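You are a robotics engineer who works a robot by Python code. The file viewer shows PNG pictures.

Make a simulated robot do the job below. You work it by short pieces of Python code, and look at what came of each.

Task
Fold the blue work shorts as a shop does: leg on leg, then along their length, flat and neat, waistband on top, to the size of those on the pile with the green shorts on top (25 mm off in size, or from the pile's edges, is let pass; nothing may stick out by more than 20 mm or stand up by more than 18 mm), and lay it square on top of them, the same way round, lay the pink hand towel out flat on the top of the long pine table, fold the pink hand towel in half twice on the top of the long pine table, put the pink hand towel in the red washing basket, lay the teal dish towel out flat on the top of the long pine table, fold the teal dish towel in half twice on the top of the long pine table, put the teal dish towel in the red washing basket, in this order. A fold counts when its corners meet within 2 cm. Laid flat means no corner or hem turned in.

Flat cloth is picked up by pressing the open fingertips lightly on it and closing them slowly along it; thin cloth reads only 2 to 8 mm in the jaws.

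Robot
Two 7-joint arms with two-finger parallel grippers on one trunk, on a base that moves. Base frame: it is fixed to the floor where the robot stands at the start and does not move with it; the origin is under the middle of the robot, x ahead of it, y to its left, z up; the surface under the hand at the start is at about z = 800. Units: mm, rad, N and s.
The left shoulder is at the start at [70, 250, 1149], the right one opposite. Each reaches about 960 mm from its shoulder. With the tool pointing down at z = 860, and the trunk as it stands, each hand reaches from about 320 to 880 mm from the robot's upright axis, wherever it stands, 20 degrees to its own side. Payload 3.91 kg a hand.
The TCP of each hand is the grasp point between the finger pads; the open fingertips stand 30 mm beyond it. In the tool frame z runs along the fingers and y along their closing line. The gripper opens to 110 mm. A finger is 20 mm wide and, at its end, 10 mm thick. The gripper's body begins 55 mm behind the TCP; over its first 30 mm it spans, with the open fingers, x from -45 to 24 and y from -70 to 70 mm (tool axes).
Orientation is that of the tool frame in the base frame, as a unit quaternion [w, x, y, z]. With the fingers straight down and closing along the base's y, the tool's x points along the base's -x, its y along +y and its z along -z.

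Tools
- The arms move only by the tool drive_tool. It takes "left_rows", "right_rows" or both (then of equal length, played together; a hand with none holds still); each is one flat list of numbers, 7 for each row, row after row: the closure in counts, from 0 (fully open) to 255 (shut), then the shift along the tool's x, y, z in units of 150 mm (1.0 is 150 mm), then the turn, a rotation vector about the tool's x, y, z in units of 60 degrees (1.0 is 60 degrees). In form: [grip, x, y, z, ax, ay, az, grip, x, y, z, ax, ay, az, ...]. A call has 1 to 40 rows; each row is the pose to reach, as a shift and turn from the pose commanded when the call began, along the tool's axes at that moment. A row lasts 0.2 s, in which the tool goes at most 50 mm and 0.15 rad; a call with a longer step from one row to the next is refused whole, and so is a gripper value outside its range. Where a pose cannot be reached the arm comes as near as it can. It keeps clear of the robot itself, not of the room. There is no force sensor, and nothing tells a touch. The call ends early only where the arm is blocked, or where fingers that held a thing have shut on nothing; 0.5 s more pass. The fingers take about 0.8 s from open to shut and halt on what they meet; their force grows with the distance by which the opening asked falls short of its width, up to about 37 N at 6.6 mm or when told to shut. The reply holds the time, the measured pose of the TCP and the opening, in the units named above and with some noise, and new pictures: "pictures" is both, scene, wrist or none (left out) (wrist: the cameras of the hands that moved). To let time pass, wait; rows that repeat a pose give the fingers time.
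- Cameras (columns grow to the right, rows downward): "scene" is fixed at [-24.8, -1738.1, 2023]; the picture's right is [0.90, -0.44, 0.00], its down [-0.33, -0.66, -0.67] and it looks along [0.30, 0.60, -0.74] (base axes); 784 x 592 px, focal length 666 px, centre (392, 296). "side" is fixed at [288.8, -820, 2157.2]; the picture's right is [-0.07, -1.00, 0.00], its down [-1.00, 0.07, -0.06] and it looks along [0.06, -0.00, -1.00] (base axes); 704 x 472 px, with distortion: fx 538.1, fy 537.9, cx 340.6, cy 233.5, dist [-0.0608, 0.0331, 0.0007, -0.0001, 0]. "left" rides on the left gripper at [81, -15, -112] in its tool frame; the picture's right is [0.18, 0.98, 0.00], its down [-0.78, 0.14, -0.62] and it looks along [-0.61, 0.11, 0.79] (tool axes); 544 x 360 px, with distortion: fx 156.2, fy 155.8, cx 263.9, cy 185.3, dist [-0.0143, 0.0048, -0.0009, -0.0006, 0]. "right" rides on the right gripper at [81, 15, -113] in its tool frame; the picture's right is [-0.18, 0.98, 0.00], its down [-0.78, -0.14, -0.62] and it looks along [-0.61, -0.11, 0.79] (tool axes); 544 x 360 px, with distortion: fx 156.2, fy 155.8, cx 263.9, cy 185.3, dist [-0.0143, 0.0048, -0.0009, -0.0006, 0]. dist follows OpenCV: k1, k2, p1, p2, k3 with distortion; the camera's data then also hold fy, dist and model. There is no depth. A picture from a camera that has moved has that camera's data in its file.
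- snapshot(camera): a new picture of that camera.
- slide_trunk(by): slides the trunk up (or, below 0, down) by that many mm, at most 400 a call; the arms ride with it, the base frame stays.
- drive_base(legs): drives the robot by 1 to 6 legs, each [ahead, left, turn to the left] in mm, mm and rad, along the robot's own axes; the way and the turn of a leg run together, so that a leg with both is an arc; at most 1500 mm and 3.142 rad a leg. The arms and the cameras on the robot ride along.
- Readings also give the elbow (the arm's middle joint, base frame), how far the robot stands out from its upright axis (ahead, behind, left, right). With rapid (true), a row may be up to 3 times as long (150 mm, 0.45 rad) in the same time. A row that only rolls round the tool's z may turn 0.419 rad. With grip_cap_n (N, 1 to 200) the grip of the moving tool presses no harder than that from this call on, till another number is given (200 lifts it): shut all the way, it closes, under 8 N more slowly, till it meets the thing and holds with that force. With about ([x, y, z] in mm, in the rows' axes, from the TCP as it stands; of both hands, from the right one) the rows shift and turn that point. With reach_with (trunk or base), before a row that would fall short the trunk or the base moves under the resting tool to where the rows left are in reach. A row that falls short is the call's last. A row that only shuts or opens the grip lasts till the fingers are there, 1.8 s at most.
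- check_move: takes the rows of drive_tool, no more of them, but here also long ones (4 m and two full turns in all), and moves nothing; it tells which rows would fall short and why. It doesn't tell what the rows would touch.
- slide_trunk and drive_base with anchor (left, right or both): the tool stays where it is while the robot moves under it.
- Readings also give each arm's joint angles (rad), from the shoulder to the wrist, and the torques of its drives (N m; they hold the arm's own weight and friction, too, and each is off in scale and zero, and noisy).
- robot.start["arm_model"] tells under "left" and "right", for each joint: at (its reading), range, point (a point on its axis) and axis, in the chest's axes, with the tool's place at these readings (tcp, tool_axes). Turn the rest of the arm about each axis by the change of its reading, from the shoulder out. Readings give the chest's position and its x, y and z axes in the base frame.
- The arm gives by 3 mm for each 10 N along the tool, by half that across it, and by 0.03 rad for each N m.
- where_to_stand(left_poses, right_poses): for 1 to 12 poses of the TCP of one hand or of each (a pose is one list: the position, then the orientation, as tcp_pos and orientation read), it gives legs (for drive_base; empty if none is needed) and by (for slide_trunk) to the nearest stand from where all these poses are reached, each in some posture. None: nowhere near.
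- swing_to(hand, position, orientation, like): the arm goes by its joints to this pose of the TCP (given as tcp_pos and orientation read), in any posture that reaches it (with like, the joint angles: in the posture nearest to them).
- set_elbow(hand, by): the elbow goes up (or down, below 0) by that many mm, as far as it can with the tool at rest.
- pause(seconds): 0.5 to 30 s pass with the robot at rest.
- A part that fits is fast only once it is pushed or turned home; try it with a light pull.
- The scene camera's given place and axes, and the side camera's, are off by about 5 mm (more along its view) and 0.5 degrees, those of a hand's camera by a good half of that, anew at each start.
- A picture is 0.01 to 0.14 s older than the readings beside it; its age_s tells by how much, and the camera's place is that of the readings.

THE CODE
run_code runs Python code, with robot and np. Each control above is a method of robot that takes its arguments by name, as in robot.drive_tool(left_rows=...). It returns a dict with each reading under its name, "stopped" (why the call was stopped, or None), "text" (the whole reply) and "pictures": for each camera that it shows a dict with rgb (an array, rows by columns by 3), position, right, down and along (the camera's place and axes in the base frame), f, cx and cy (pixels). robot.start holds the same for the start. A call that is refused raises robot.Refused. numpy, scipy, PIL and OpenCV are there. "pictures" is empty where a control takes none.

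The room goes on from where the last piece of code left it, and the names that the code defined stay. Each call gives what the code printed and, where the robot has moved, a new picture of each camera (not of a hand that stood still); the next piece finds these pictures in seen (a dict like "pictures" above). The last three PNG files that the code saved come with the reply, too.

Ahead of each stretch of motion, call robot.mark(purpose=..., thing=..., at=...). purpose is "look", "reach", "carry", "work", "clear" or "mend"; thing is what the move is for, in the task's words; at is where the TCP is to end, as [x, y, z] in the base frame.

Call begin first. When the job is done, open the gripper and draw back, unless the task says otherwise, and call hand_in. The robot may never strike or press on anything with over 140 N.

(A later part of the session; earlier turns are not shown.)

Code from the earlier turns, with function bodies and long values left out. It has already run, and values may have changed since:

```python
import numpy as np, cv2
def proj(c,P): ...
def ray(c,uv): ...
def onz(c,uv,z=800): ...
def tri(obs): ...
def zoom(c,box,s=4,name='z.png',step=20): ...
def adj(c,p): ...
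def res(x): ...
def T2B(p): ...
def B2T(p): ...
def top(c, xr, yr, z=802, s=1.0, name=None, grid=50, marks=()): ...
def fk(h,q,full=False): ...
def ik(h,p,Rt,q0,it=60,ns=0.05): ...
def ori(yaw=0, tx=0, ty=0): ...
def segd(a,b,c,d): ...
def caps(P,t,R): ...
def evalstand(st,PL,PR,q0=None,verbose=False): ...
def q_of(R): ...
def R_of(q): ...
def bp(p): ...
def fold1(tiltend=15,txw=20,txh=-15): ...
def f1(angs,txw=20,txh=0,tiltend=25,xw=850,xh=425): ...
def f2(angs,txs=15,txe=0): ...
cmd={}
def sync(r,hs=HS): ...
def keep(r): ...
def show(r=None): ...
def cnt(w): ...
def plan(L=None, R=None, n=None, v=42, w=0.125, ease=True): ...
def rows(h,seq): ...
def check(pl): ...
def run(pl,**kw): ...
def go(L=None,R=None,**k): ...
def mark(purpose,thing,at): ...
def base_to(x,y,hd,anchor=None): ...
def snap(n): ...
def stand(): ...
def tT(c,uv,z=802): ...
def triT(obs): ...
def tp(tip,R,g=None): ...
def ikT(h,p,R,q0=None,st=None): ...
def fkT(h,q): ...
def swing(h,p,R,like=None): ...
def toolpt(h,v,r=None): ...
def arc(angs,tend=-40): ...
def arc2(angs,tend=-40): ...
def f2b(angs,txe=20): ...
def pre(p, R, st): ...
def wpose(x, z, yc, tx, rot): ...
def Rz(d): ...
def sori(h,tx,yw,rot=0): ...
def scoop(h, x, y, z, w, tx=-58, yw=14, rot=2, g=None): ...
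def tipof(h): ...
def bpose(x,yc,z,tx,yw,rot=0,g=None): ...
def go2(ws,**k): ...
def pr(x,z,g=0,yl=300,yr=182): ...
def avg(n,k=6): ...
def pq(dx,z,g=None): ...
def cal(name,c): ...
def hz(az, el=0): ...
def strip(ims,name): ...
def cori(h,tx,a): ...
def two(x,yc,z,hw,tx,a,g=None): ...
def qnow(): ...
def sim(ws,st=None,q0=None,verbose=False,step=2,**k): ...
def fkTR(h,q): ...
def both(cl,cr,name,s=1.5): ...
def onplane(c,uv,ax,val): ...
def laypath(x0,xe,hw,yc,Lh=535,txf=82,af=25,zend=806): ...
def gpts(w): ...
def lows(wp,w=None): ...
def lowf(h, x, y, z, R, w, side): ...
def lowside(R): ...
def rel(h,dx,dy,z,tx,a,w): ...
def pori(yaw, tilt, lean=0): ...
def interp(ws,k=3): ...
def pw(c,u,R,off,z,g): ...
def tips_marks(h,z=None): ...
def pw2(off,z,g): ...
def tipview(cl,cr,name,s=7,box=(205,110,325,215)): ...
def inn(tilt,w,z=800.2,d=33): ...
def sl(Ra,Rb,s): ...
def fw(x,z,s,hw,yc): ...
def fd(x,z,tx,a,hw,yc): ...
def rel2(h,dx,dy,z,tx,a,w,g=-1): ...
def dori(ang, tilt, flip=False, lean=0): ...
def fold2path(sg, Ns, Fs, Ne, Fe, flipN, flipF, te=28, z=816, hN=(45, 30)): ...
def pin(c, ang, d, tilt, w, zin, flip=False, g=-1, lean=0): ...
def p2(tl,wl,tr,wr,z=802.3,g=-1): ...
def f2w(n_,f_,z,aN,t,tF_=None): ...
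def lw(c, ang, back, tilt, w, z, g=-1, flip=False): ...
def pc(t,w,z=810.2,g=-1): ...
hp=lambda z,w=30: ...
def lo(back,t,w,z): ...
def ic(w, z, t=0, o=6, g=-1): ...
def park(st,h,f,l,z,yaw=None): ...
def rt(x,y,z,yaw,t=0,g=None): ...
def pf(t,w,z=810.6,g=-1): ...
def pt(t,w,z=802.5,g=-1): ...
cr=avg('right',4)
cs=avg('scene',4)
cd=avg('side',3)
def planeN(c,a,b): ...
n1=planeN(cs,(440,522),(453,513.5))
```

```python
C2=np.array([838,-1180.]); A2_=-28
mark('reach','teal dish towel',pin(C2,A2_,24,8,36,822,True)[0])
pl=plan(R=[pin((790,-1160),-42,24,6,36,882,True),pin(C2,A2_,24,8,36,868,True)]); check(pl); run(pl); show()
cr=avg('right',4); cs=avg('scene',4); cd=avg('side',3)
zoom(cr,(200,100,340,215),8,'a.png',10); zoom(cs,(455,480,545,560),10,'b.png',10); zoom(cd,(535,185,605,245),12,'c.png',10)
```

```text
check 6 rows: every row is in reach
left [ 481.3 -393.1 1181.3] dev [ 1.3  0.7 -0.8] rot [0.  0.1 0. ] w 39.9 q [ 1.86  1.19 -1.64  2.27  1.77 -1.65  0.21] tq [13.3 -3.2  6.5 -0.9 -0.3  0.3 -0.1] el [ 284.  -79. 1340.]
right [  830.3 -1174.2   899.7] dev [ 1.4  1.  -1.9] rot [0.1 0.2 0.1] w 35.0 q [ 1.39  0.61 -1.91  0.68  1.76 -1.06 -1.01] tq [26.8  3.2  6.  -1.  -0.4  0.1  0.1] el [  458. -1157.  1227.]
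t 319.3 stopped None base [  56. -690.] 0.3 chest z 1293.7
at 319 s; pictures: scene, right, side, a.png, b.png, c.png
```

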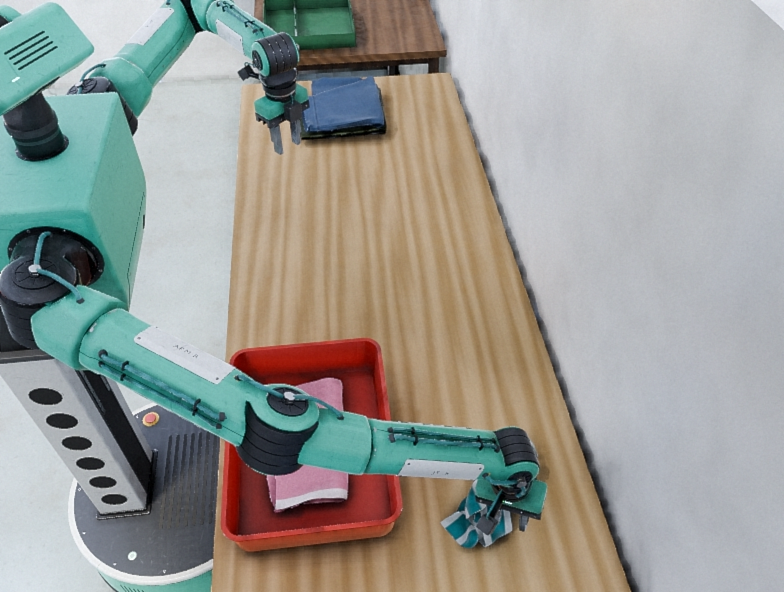

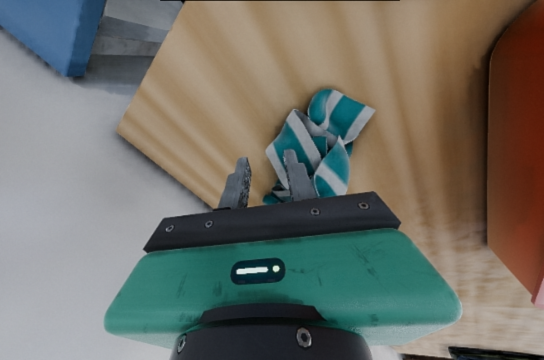

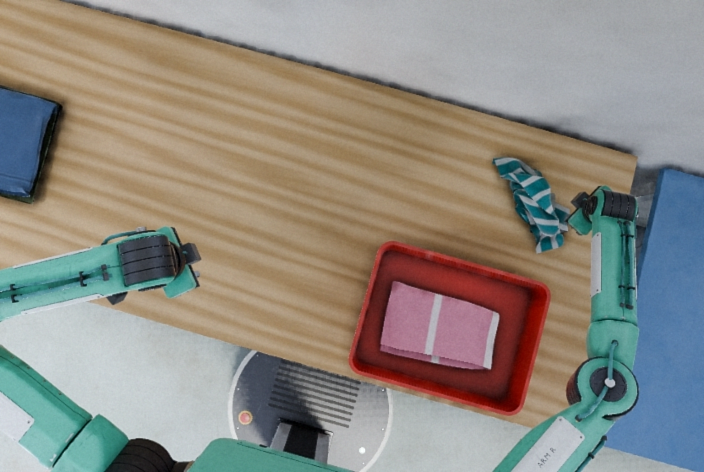

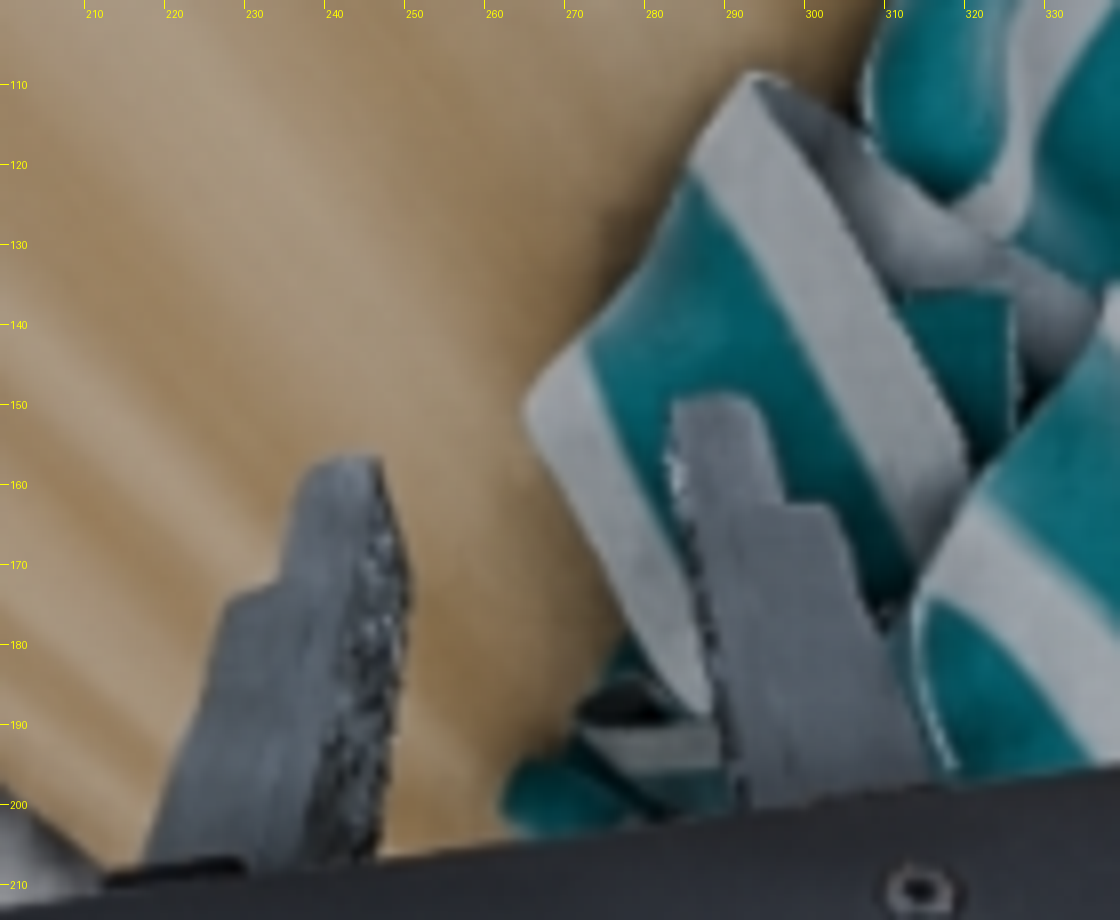

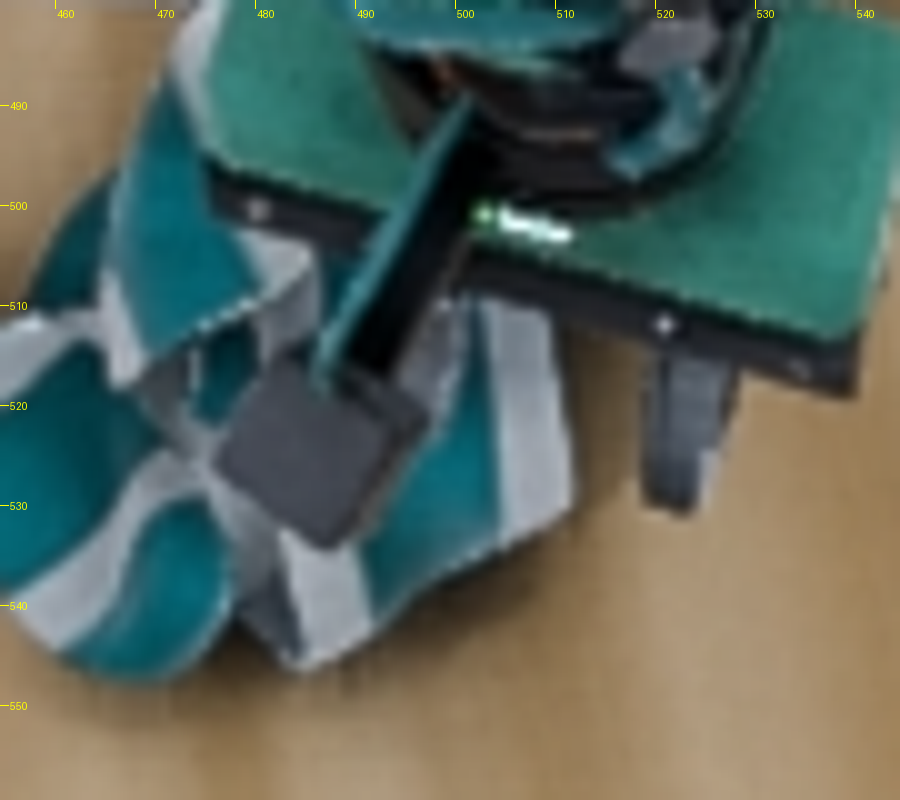

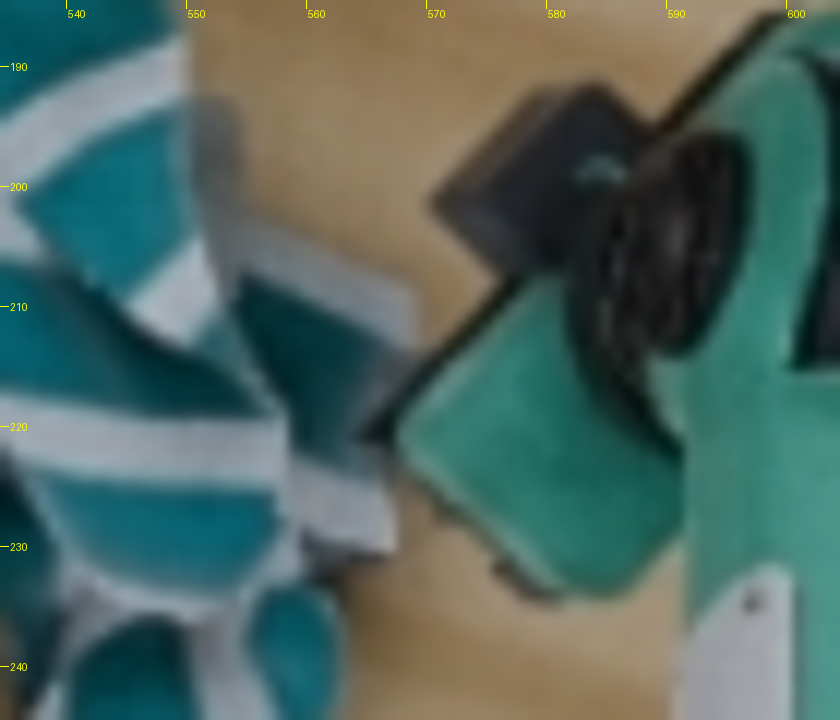

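```python
for nm,a,b,c_ in(('tip',(512,530),(264.8,150.5),(569.3,209.5)),('stripe in',(504.5,534),(272.5,142.3),(568.5,214)),('s2',(491.5,542),(285.8,120.5),(567,225)),('fold',(484.5,546.5),(293,108.8),(567.5,230.5))):
    print(nm,triT([(cs,a),(cr,b),(cd,c_)]),triT([(cr,b),(cd,c_)])[0])
top(cr,(780,880),(-1220,-1120),s=8,name='im',grid=10,z=828,marks=tips_marks('right')).save('a.png')
```

```text
tip (array([  839.1, -1179. ,   835.7]), [array([-0.5, -1. ]), array([ 0.6, -2.2]), array([ 0.5, -1. ])]) [  837.7 -1177.9   839.2]
stripe in (array([  827. , -1181.4,   829.7]), [array([ 0.4, -1.6]), array([ 0.2, -3. ]), array([ 0.1, -0.4])]) [  826.4 -1179.9   834.6]
s2 (array([  802.4, -1189.2,   815.9]), [array([ 0.3, -0.8]), array([ 0.8, -2.4]), array([ 0. , -0.6])]) [  802.2 -1188.3   819.3]
fold (array([  789.2, -1194.6,   812.7]), [array([ 0.7, -0.8]), array([ 0.9, -2.7]), array([-0.2, -0.4])]) [  789.4 -1193.7   816.3]
at 319 s; pictures: a.png
```

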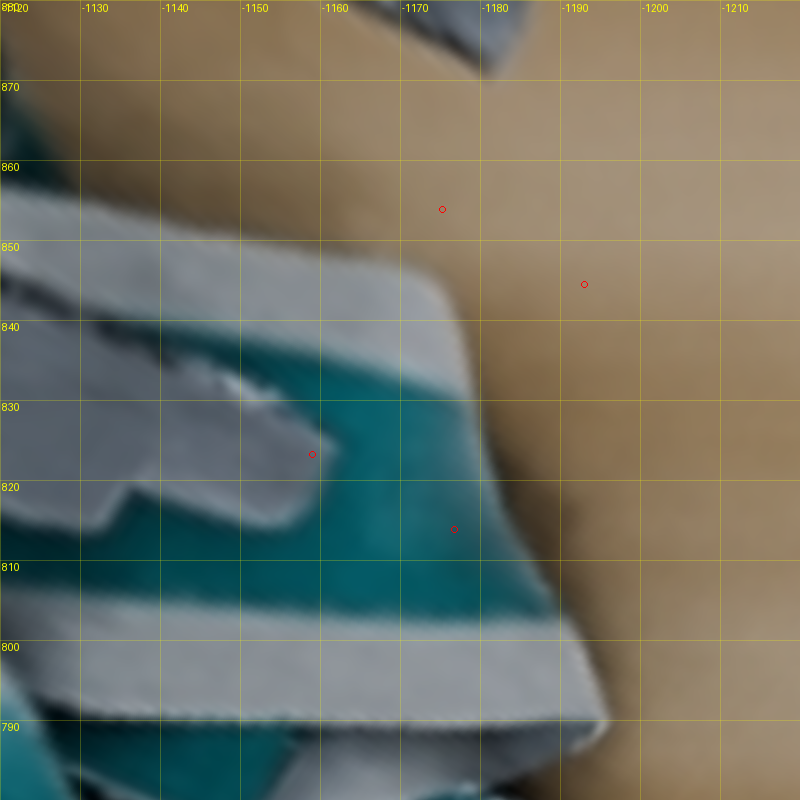

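```python
C2=np.array([838,-1177.]); A2_=-24
def pq(t,w,z,g=-1): return pin(C2,A2_,24,t,w,z,True,g=g)
pl=plan(R=[pq(8,36,817)],n=[3]); check(pl); run(pl)
cr=avg('right',2); zoom(cr,(210,110,330,215),7,'a.png',10)
go(R=[pq(8,14,817)],n=[4],grip_cap_n=14); show()
cr=avg('right',3); zoom(cr,(210,110,330,215),7,'b.png',10)
```

```text
check 3 rows: every row is in reach
left [ 480.9 -393.2 1181.5] dev [ 1.   0.6 -0.6] rot [0.  0.1 0. ] w 39.9 q [ 1.86  1.19 -1.64  2.26  1.77 -1.65  0.21] tq [12.8 -4.2  6.3 -1.6 -0.4  0.3 -0.1] el [ 284.  -79. 1340.]
right [  820.3 -1167.8   847.5] dev [ 1.7  0.5 -1.6] rot [0.2 0.1 0.1] w 17.1 q [ 1.3   0.58 -1.87  0.62  1.74 -1.   -1.1 ] tq [26.1  5.   5.3 -0.4 -0.4  0.1  0.1] el [  456. -1145.  1195.]
t 321.8 stopped None base [  56. -690.] 0.3 chest z 1293.6
at 322 s; pictures: scene, right, side, a.png, b.png
```

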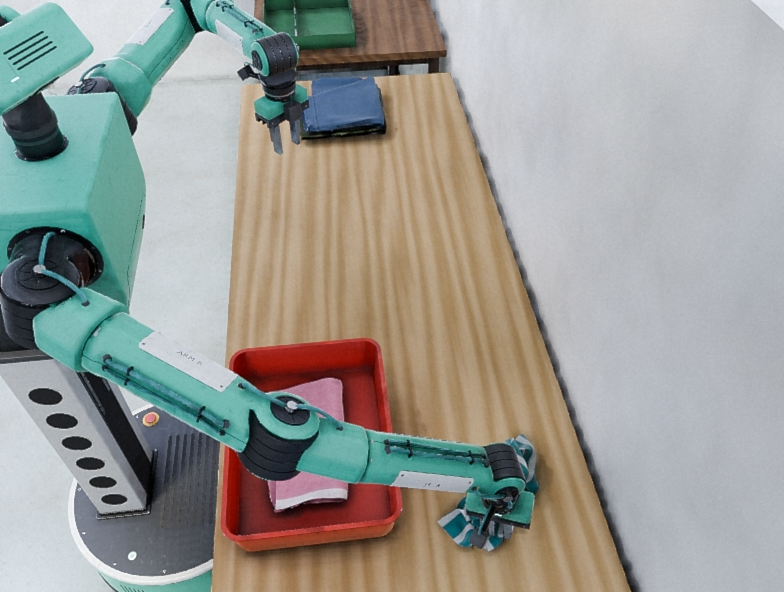

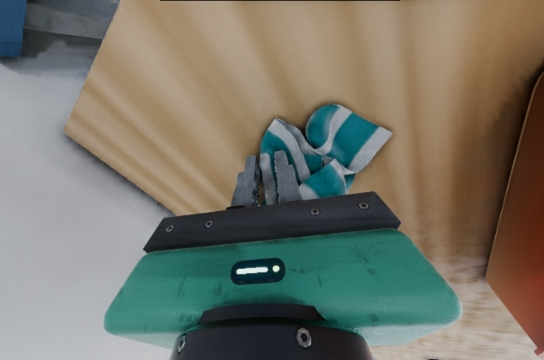

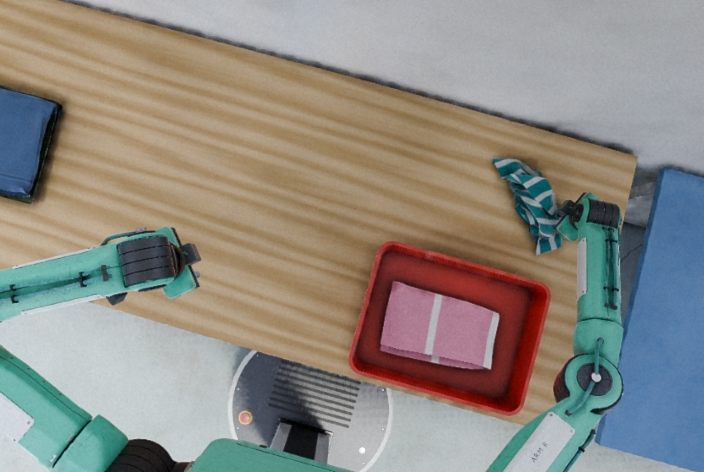

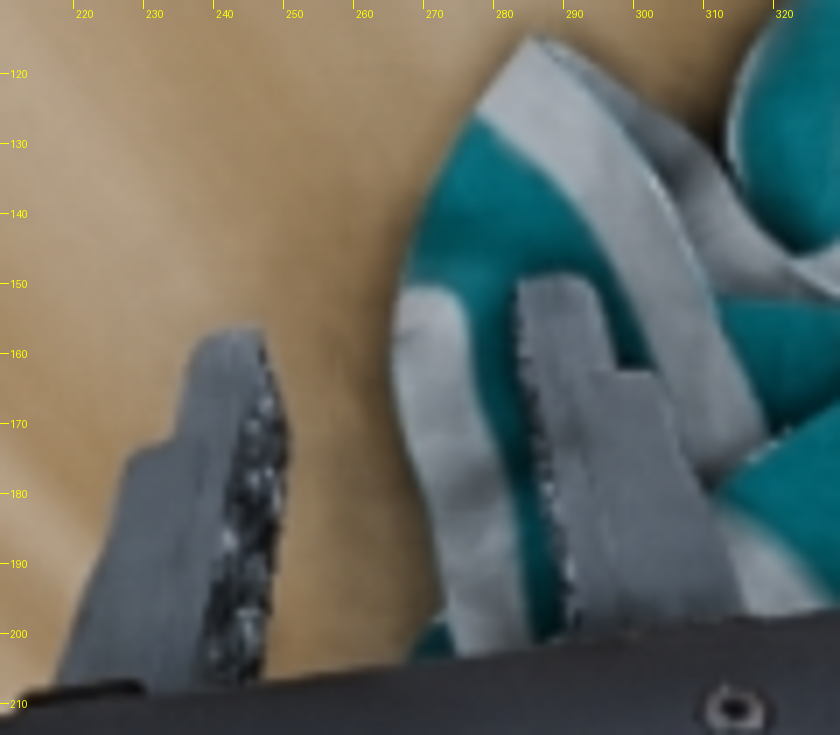

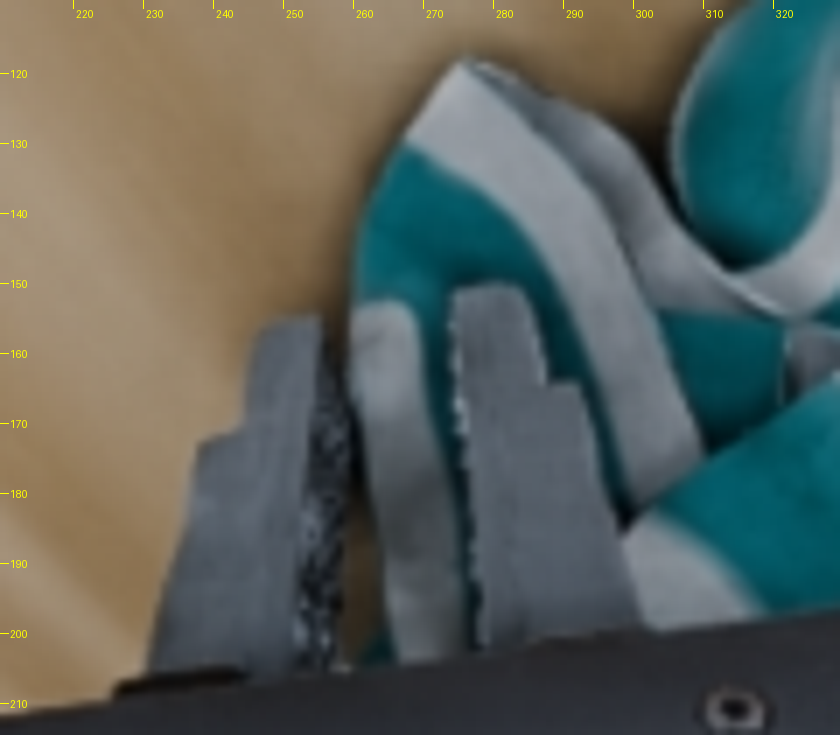

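```python
go(R=[pq(8,4,815,0)],n=[2],grip_cap_n=14); go(R=[pq(8,4,815,0)],n=[1]); show()
mark('carry','teal dish towel',[760,-900,1400])
Rr=cmd['right'][1]
pl=plan(R=[tp((812,-1160,870),Rr),tp((795,-1110,1020),pori(66,-14)),tp((780,-1030,1200),pori(62,-26))],v=30); check(pl); run(pl); show()
cr=snap('right'); cs=snap('scene'); cl=snap('left')
zoom(cr,(170,60,370,215),5,'a.png',10); zoom(cs,(400,250,640,570),3,'b.png',20)
```

```text
left [ 481.  -393.1 1181.4] dev [ 1.   0.7 -0.7] rot [0.  0.1 0. ] w 39.9 q [ 1.86  1.19 -1.64  2.26  1.77 -1.65  0.21] tq [13.  -3.7  6.8 -1.6 -0.4  0.3 -0. ] el [ 284.  -79. 1340.]
right [  815.6 -1165.5   845.4] dev [ 1.6  0.9 -1. ] rot [0.1 0.  0.1] w 2.8 q [ 1.3   0.6  -1.88  0.66  1.73 -0.98 -1.07] tq [25.7  4.3  5.6 -0.8 -0.3  0.1  0.1] el [  453. -1152.  1196.]
t 323.3 stopped None base [  56. -690.] 0.3 chest z 1293.6
check 16 rows: every row is in reach
left [ 481.2 -393.1 1181.4] dev [ 1.3  0.7 -0.7] rot [0.  0.1 0. ] w 39.9 q [ 1.86  1.19 -1.64  2.26  1.77 -1.65  0.21] tq [12.7 -3.8  6.9 -1.2 -0.4  0.3 -0. ] el [ 285.  -79. 1340.]
right [  769.8 -1022.9  1225.7] dev [ 1.4  0.9 -1.3] rot [-0.   0.3  0.1] w 2.8 q [ 2.01  0.78 -1.95  1.56  1.45 -1.36 -0.32] tq [22.7 -3.5  9.9 -1.9 -0.8  0.2  0. ] el [  399. -1211.  1412.]
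t 327.1 stopped None base [  56. -690.] 0.3 chest z 1293.2
at 327 s; pictures: scene, right, side, a.png, b.png
```

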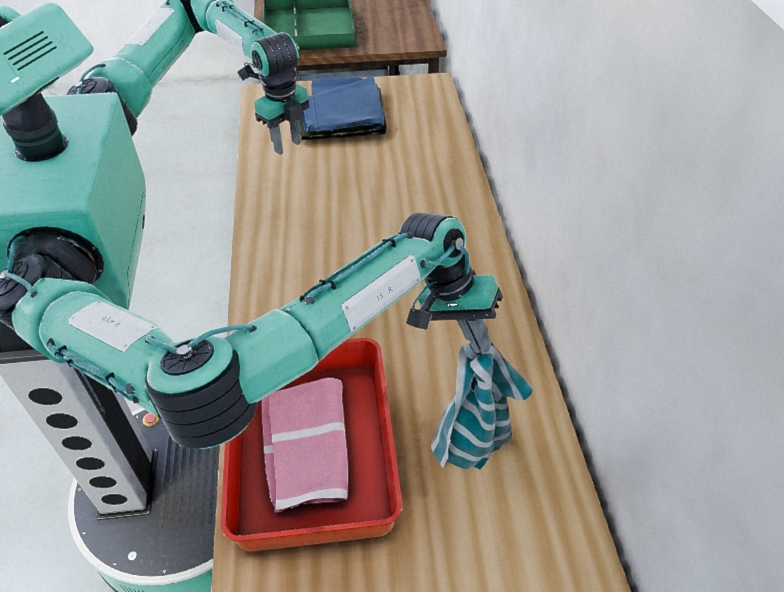

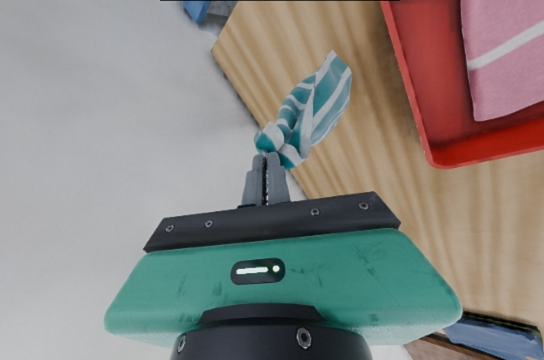

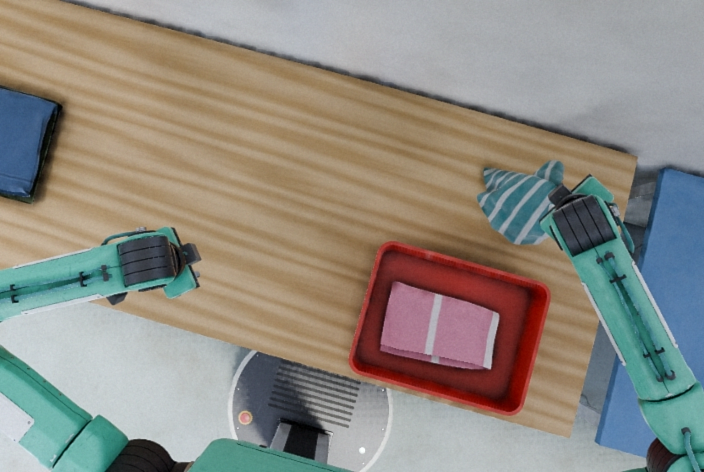

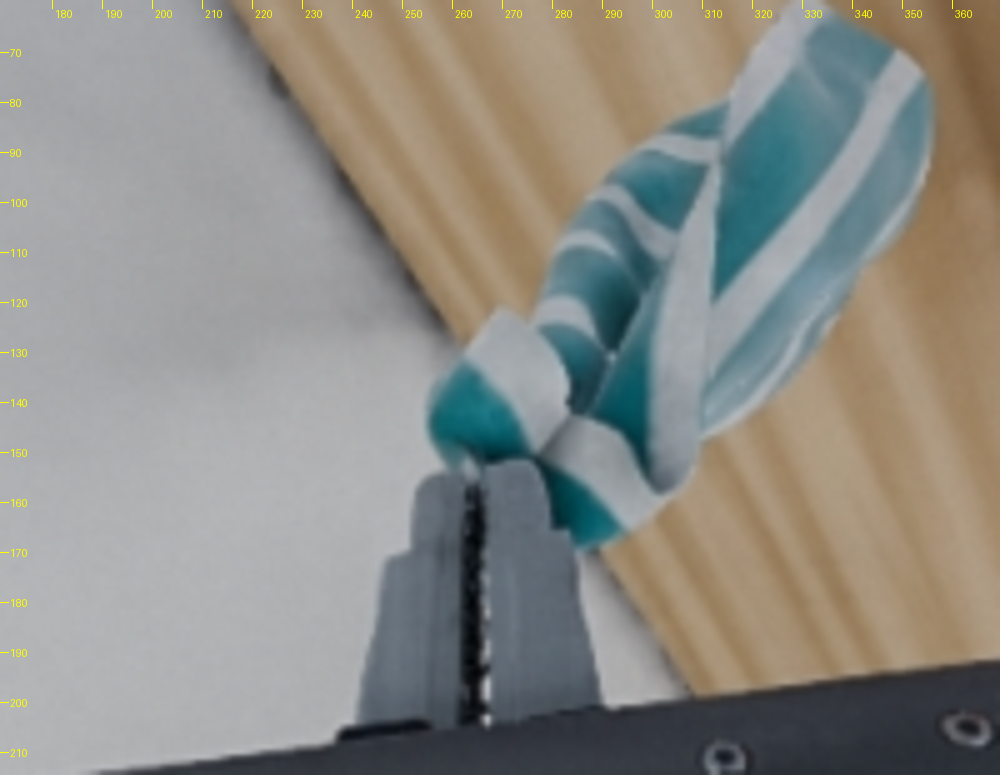

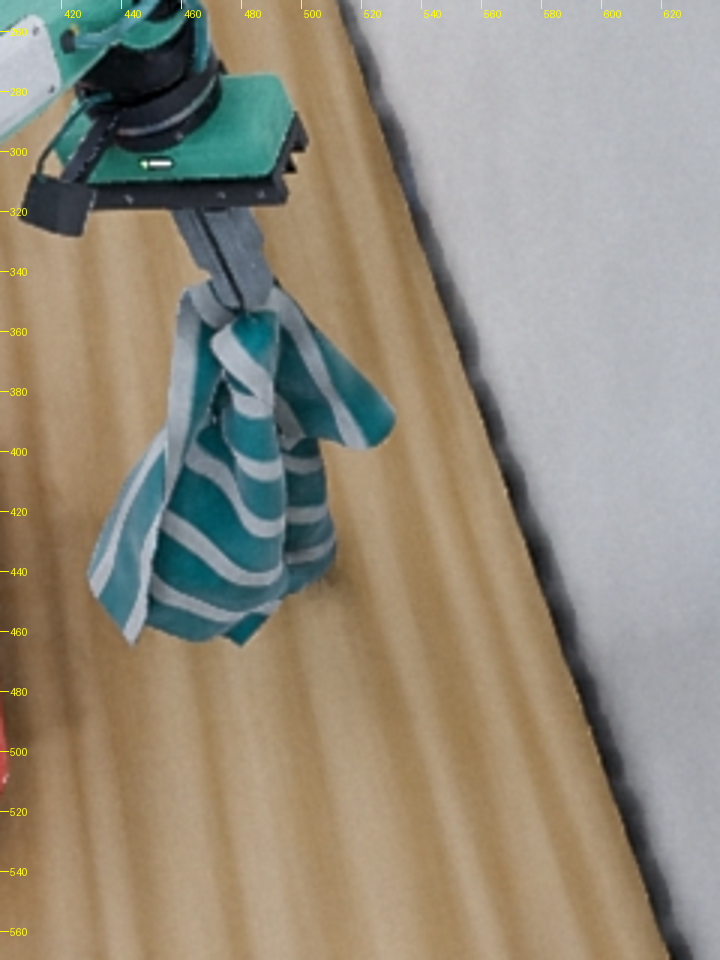

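```python
pl=plan(R=[tp((750,-810,1400),pori(75,-42))],v=22,w=.08); check(pl); run(pl)
base_to(56,-335,0); show()
cr=snap('right'); cs=snap('scene'); cl=snap('left'); cd=snap('side')
zoom(cs,(320,0,500,260),4,'b.png',20); both(cl,cr,'a.png'); zoom(cd,(150,30,350,200),5,'c.png',20)
```

```text
check 15 rows: every row is in reach
left [ 478.9  -29.4 1180.7] dev [0. 0. 0.] rot [0. 0. 0.] w 39.9 q [ 1.86  1.19 -1.64  2.26  1.77 -1.65  0.21] tq [12.6 -3.8  6.8 -1.6 -0.4  0.4 -0.1] el [ 281.  282. 1340.]
right [ 730.2 -439.8 1421.5] dev [0. 0. 0.] rot [0. 0. 0.] w 2.8 q [ 2.24  0.43 -1.78  1.57  1.45 -1.5  -0.22] tq [22.   0.2  8.9 -4.3 -1.2  0.2  0. ] el [ 421. -731. 1520.]
t 337.0 stopped None base [  60. -336.] 0.3 chest z 1293.6
at 337 s; pictures: scene, right, left, side, b.png, a.png, c.png
```

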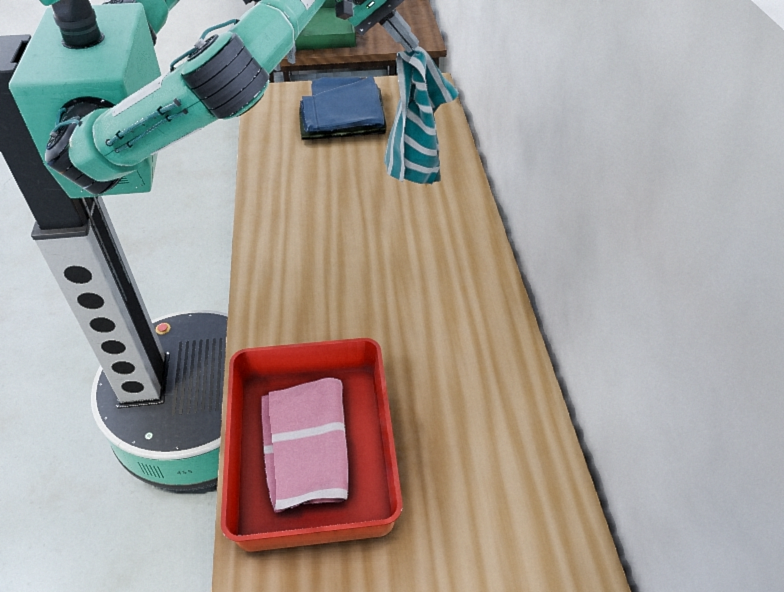

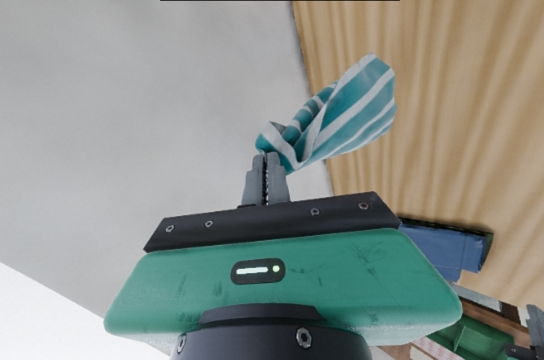

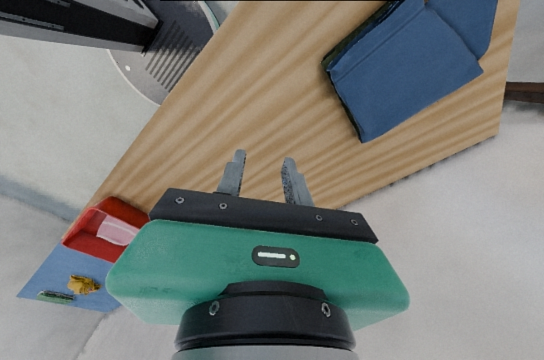

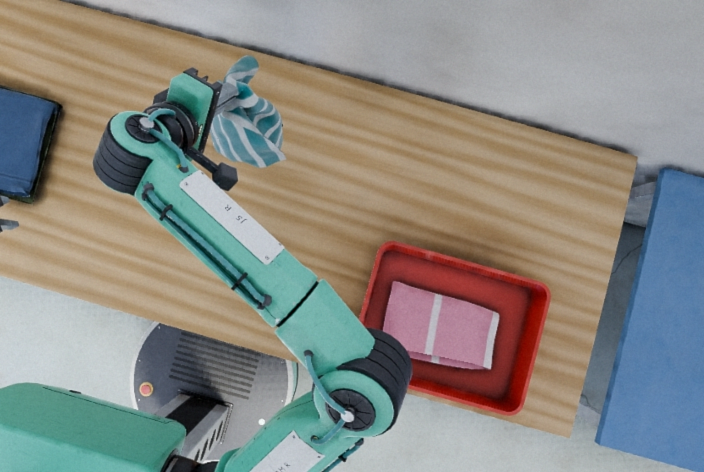

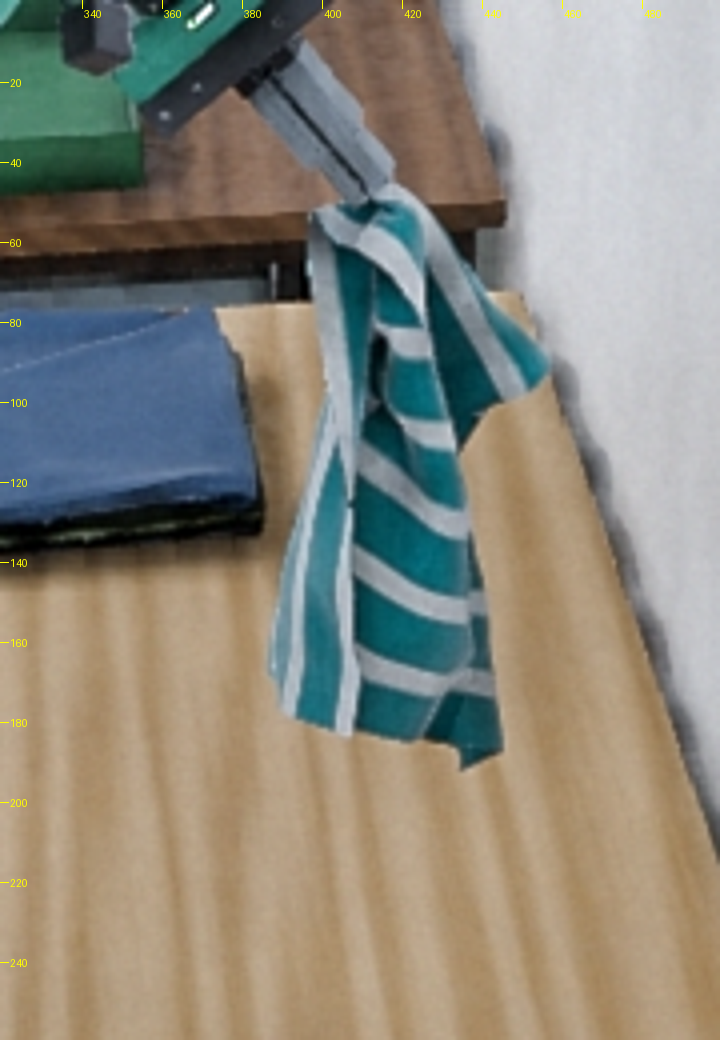

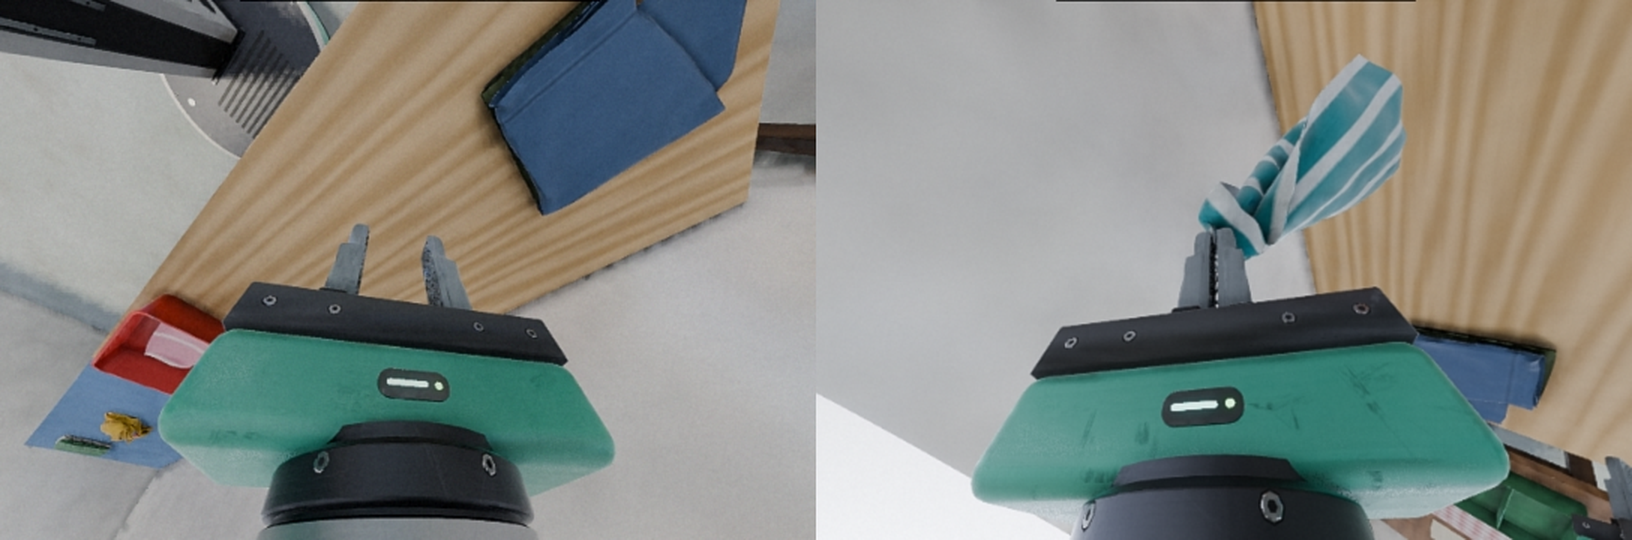

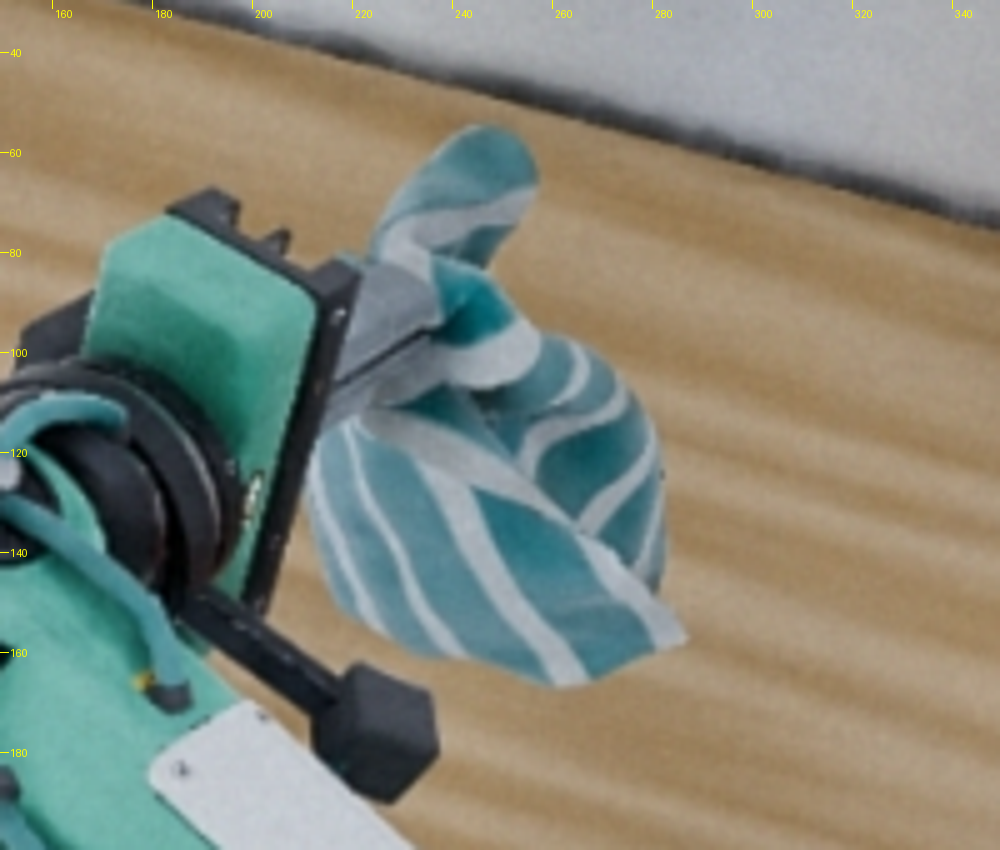

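```python
cr=snap('right'); cs=snap('scene'); cd=snap('side')
zoom(cr,(250,40,410,190),6,'a.png',10); zoom(cs,(375,130,465,205),10,'b.png',10); zoom(cd,(200,80,310,180),9,'c.png',10)
```

```text
at 341 s; pictures: a.png, b.png, c.png
```

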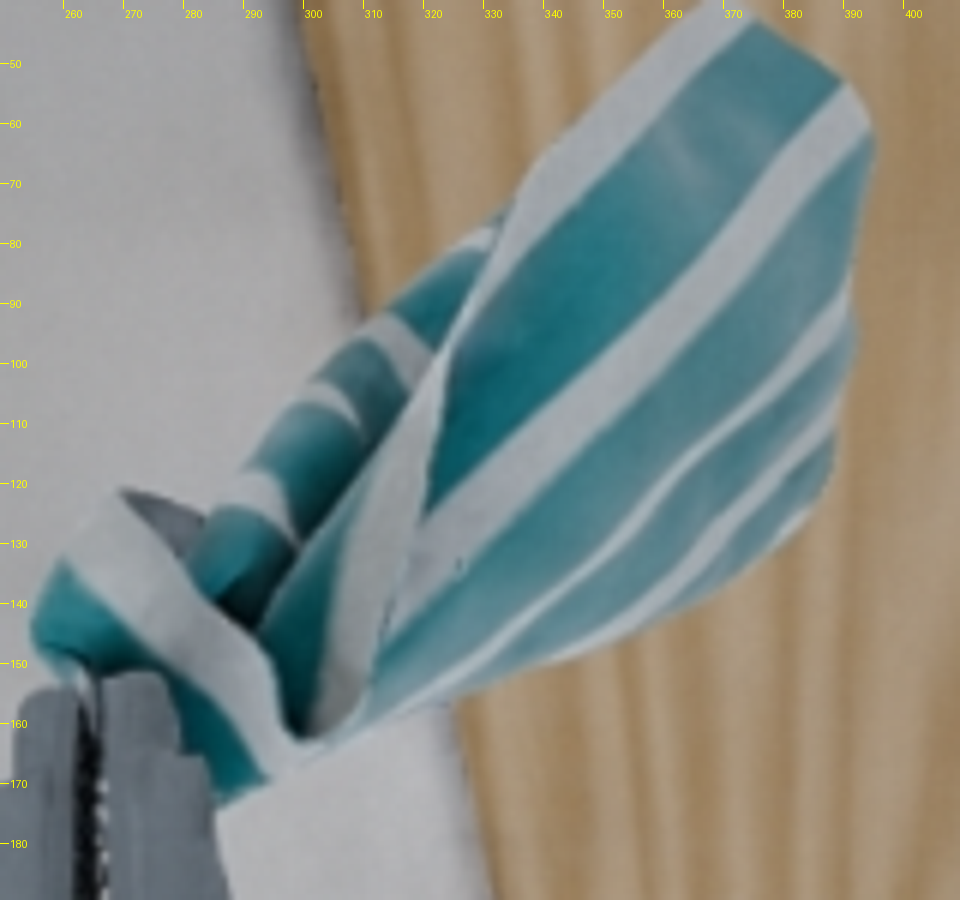

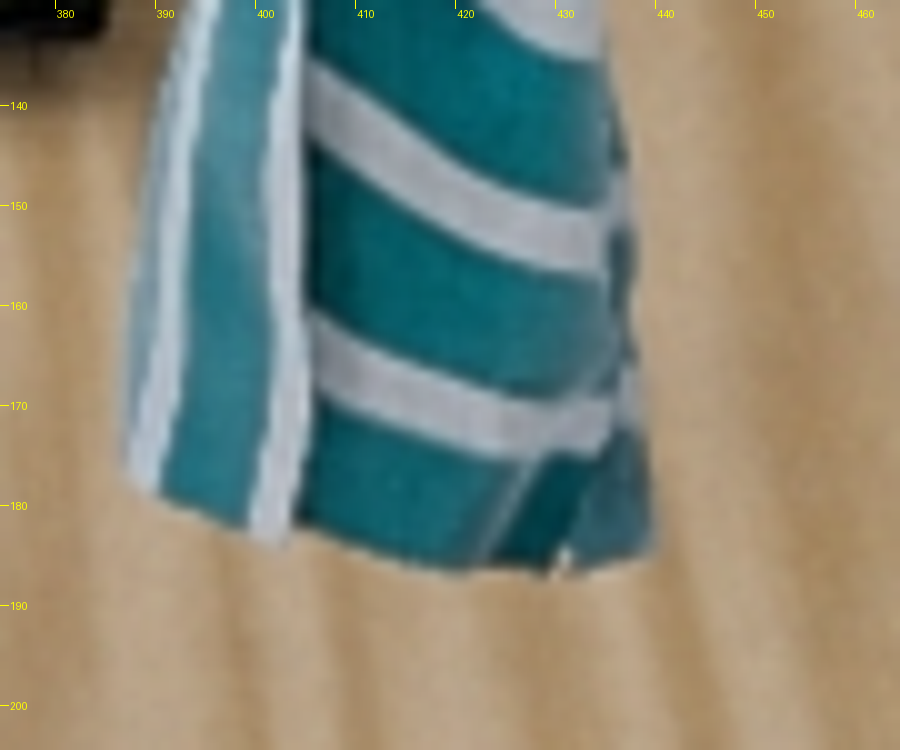

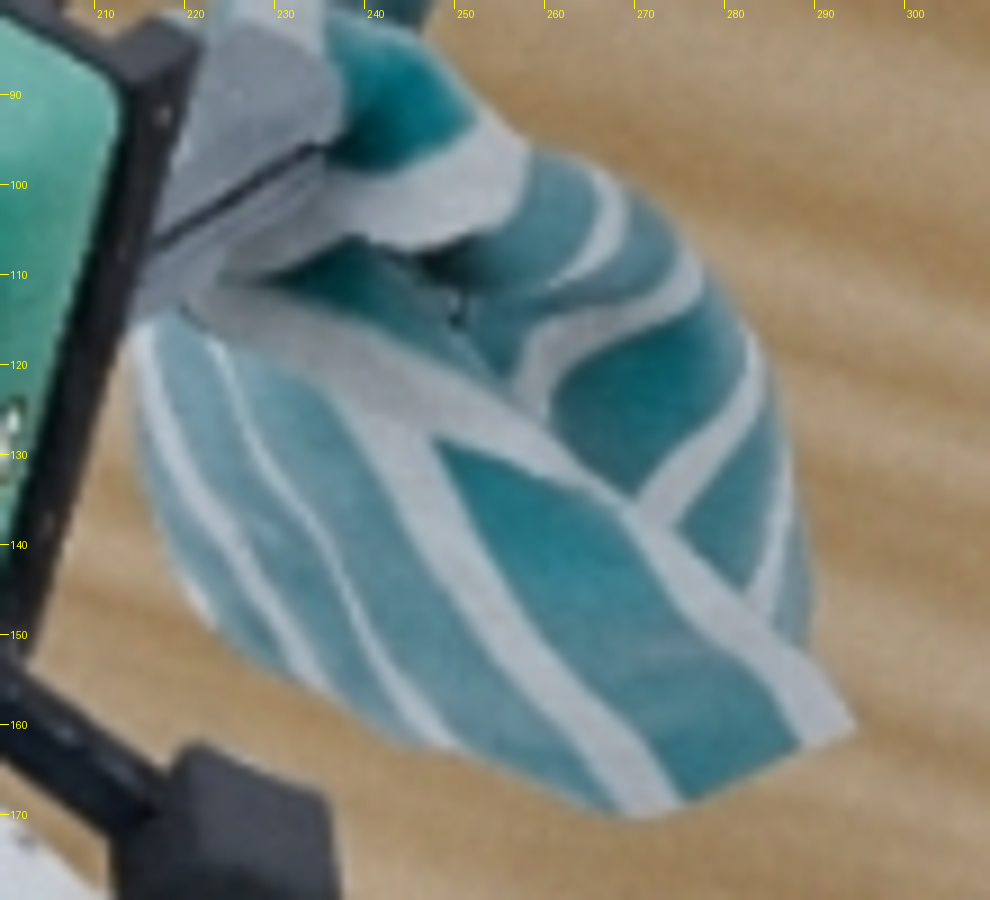

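```python
print(triT([(cs,(403.5,184)),(cd,(294.5,160.5))]),triT([(cs,(399,183)),(cd,(288.5,162.5)),(cr,(375,42.5))]),triT([(cs,(390.5,179)),(cd,(275,169)),(cr,(390,53))]),triT([(cd,(249,162.5)),(cr,(391,89))]),triT([(cd,(236,156.5)),(cr,(389.5,106))]))
print(tipof('right'))
print(triT([(cs,(405,165)),(cd,(286,152)),(cr,(338,68))]))
```

```text
(array([ 723.2, -529.4, 1129.7]), [array([-0.6,  0.1]), array([ 0.2, -0.7])]) (array([ 716.6, -518.8, 1125.4]), [array([ 0.2, -0.1]), array([ 0.2, -0.4]), array([ 1. , -0.4])]) (array([ 699.4, -496.1, 1119.8]), [array([-0.5,  0.1]), array([ 0.4, -0.9]), array([ 0.6, -0.1])]) (array([ 695.8, -445.4, 1132.2]), [array([-0.1, -0.7]), array([ 0.8, -0.6])]) (array([ 700.6, -416.5, 1124.9]), [array([-0. , -0.1]), array([ 0.1, -0.1])])
[ 749.6421748  -445.05225101 1399.21868508]
(array([ 737.2, -512.1, 1173.2]), [array([ 3.7, -2.9]), array([-0.3, -6.5]), array([ 13.8, -10.8])])
at 341 s; pictures: none, as the robot has not moved
```

```python
def hdir(az,el,up=False):
    z=np.array([np.cos(np.radians(el))*np.cos(np.radians(az)),np.cos(np.radians(el))*np.sin(np.radians(az)),np.sin(np.radians(el))])
    x=np.array([0,0,1. if up else -1.]); x-=z*(x@z); x/=np.linalg.norm(x); return np.stack([x,np.cross(z,x),z],1)
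Rl=hdir(-30,12); Cexp=np.array([739,-357,1165.])
ws=[(tp((560,-170,1130),sl(cmd['left'][1],Rl,.5),45),tp((750,-445,1415),ori(-3,30,10))),(tp(Cexp-Rl[:,2]*120,Rl,50),tp((750,-445,1430),ori(-80,24,12)))]
print(sim(ws,n=[13,13],verbose=True,step=5))
pl=plan([w[0] for w in ws],[w[1] for w in ws],n=[13,13]); check(pl)
```

```text
l e0 [ 1.82  1.2  -1.62  2.28  1.73 -1.59  0.22] el[ 281.  283. 1332.] r e0 [ 2.17  0.43 -1.7   1.53  1.43 -1.55 -0.14] el[ 436. -730. 1504.] 334
 l e0 [ 1.57  1.22 -1.42  2.37  1.49 -1.32  0.36] el[ 279.  286. 1296.] r e0 [ 2.13  0.45 -1.62  1.45  1.55 -1.57  0.32] el[ 440. -737. 1492.] 350
 l e0 [ 1.31  1.19 -1.29  2.44  1.08 -1.06  0.58] el[ 285.  281. 1255.] r e0 [ 2.09  0.5  -1.55  1.43  1.63 -1.51  0.81] el[ 440. -754. 1477.] 376
 l e0 [ 1.04  1.08 -1.22  2.45  0.5  -0.89  0.88] el[ 303.  262. 1197.] r e0 [ 2.08  0.51 -1.52  1.4   1.67 -1.5   1.31] el[ 441. -758. 1473.] 376
 l e0 [ 0.77  0.89 -1.14  2.36 -0.13 -0.8   1.14] el[ 314.  217. 1108.] r e0 [ 2.09  0.49 -1.53  1.35  1.72 -1.53  1.79] el[ 442. -752. 1477.] 376
 l e0 [ 0.5   0.61 -0.98  2.17 -0.75 -0.62  1.37] el[ 296.  133. 1004.] r e0 [ 2.1   0.48 -1.53  1.31  1.77 -1.53  2.28] el[ 441. -749. 1480.] 376
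(0, 334, np.float64(0.06), 190)
check 26 rows: every row is in reach
at 342 s; pictures: scene, side
```

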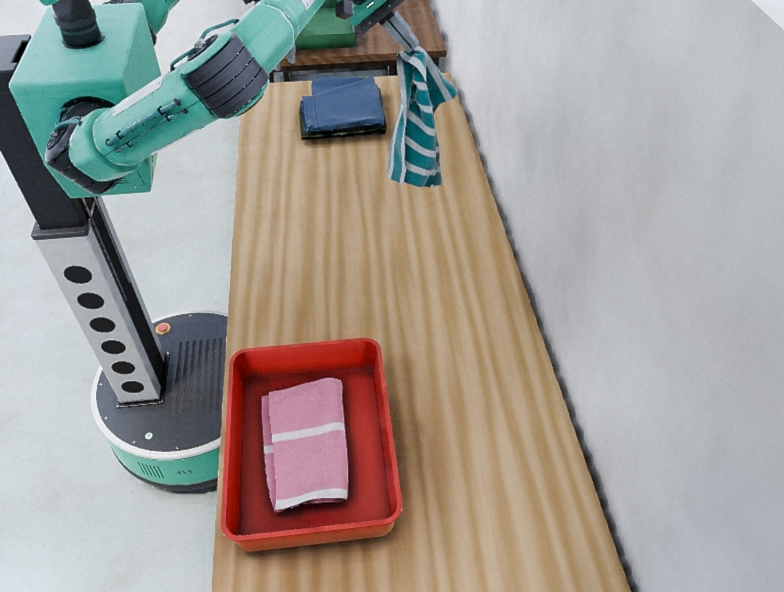

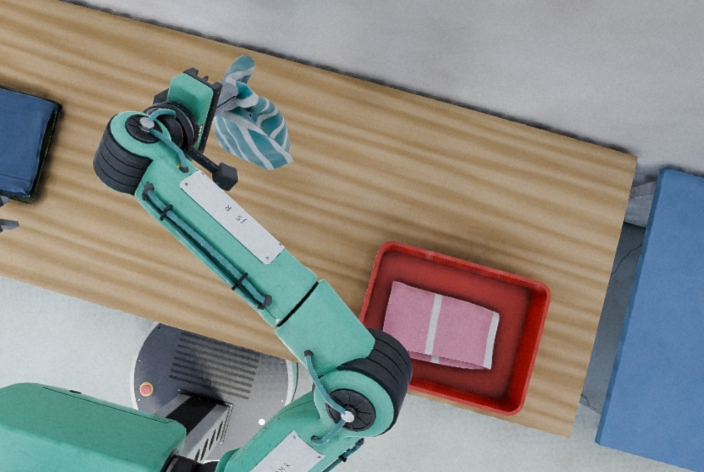

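```python
mark('reach','teal dish towel',Cexp)
run(pl); show()
robot.pause(seconds=2)
cr=snap('right'); cs=snap('scene'); cd=snap('side'); cl=snap('left')
zoom(cl,(170,20,390,215),5,'a.png',10); zoom(cs,(330,0,490,200),5,'b.png',10); zoom(cd,(120,40,310,190),6,'c.png',10)
```

```text
left [ 611.6 -286.4 1134.6] dev [-0.4 -2.8  0.8] rot [ 0.2 -0.2 -0.4] w 49.0 q [ 0.83  0.71 -1.35  2.17 -0.84 -0.84  1.66] tq [15.   4.8  6.3  6.6 -1.3  0.2 -0. ] el [ 355.  166. 1083.]
right [ 737.8 -454.3 1456.6] dev [-0.1 -3.3 -0.2] rot [ 0.2 -0.4 -0.1] w 2.4 q [ 2.2   0.49 -1.68  1.33  1.88 -1.45  2.27] tq [22.2 -1.4  9.  -3.3 -0.3  0.4  0. ] el [ 421. -753. 1504.]
t 347.5 stopped None base [  60. -336.] 0.3 chest z 1292.9
at 350 s; pictures: scene, right, left, side, a.png, b.png, c.png
```

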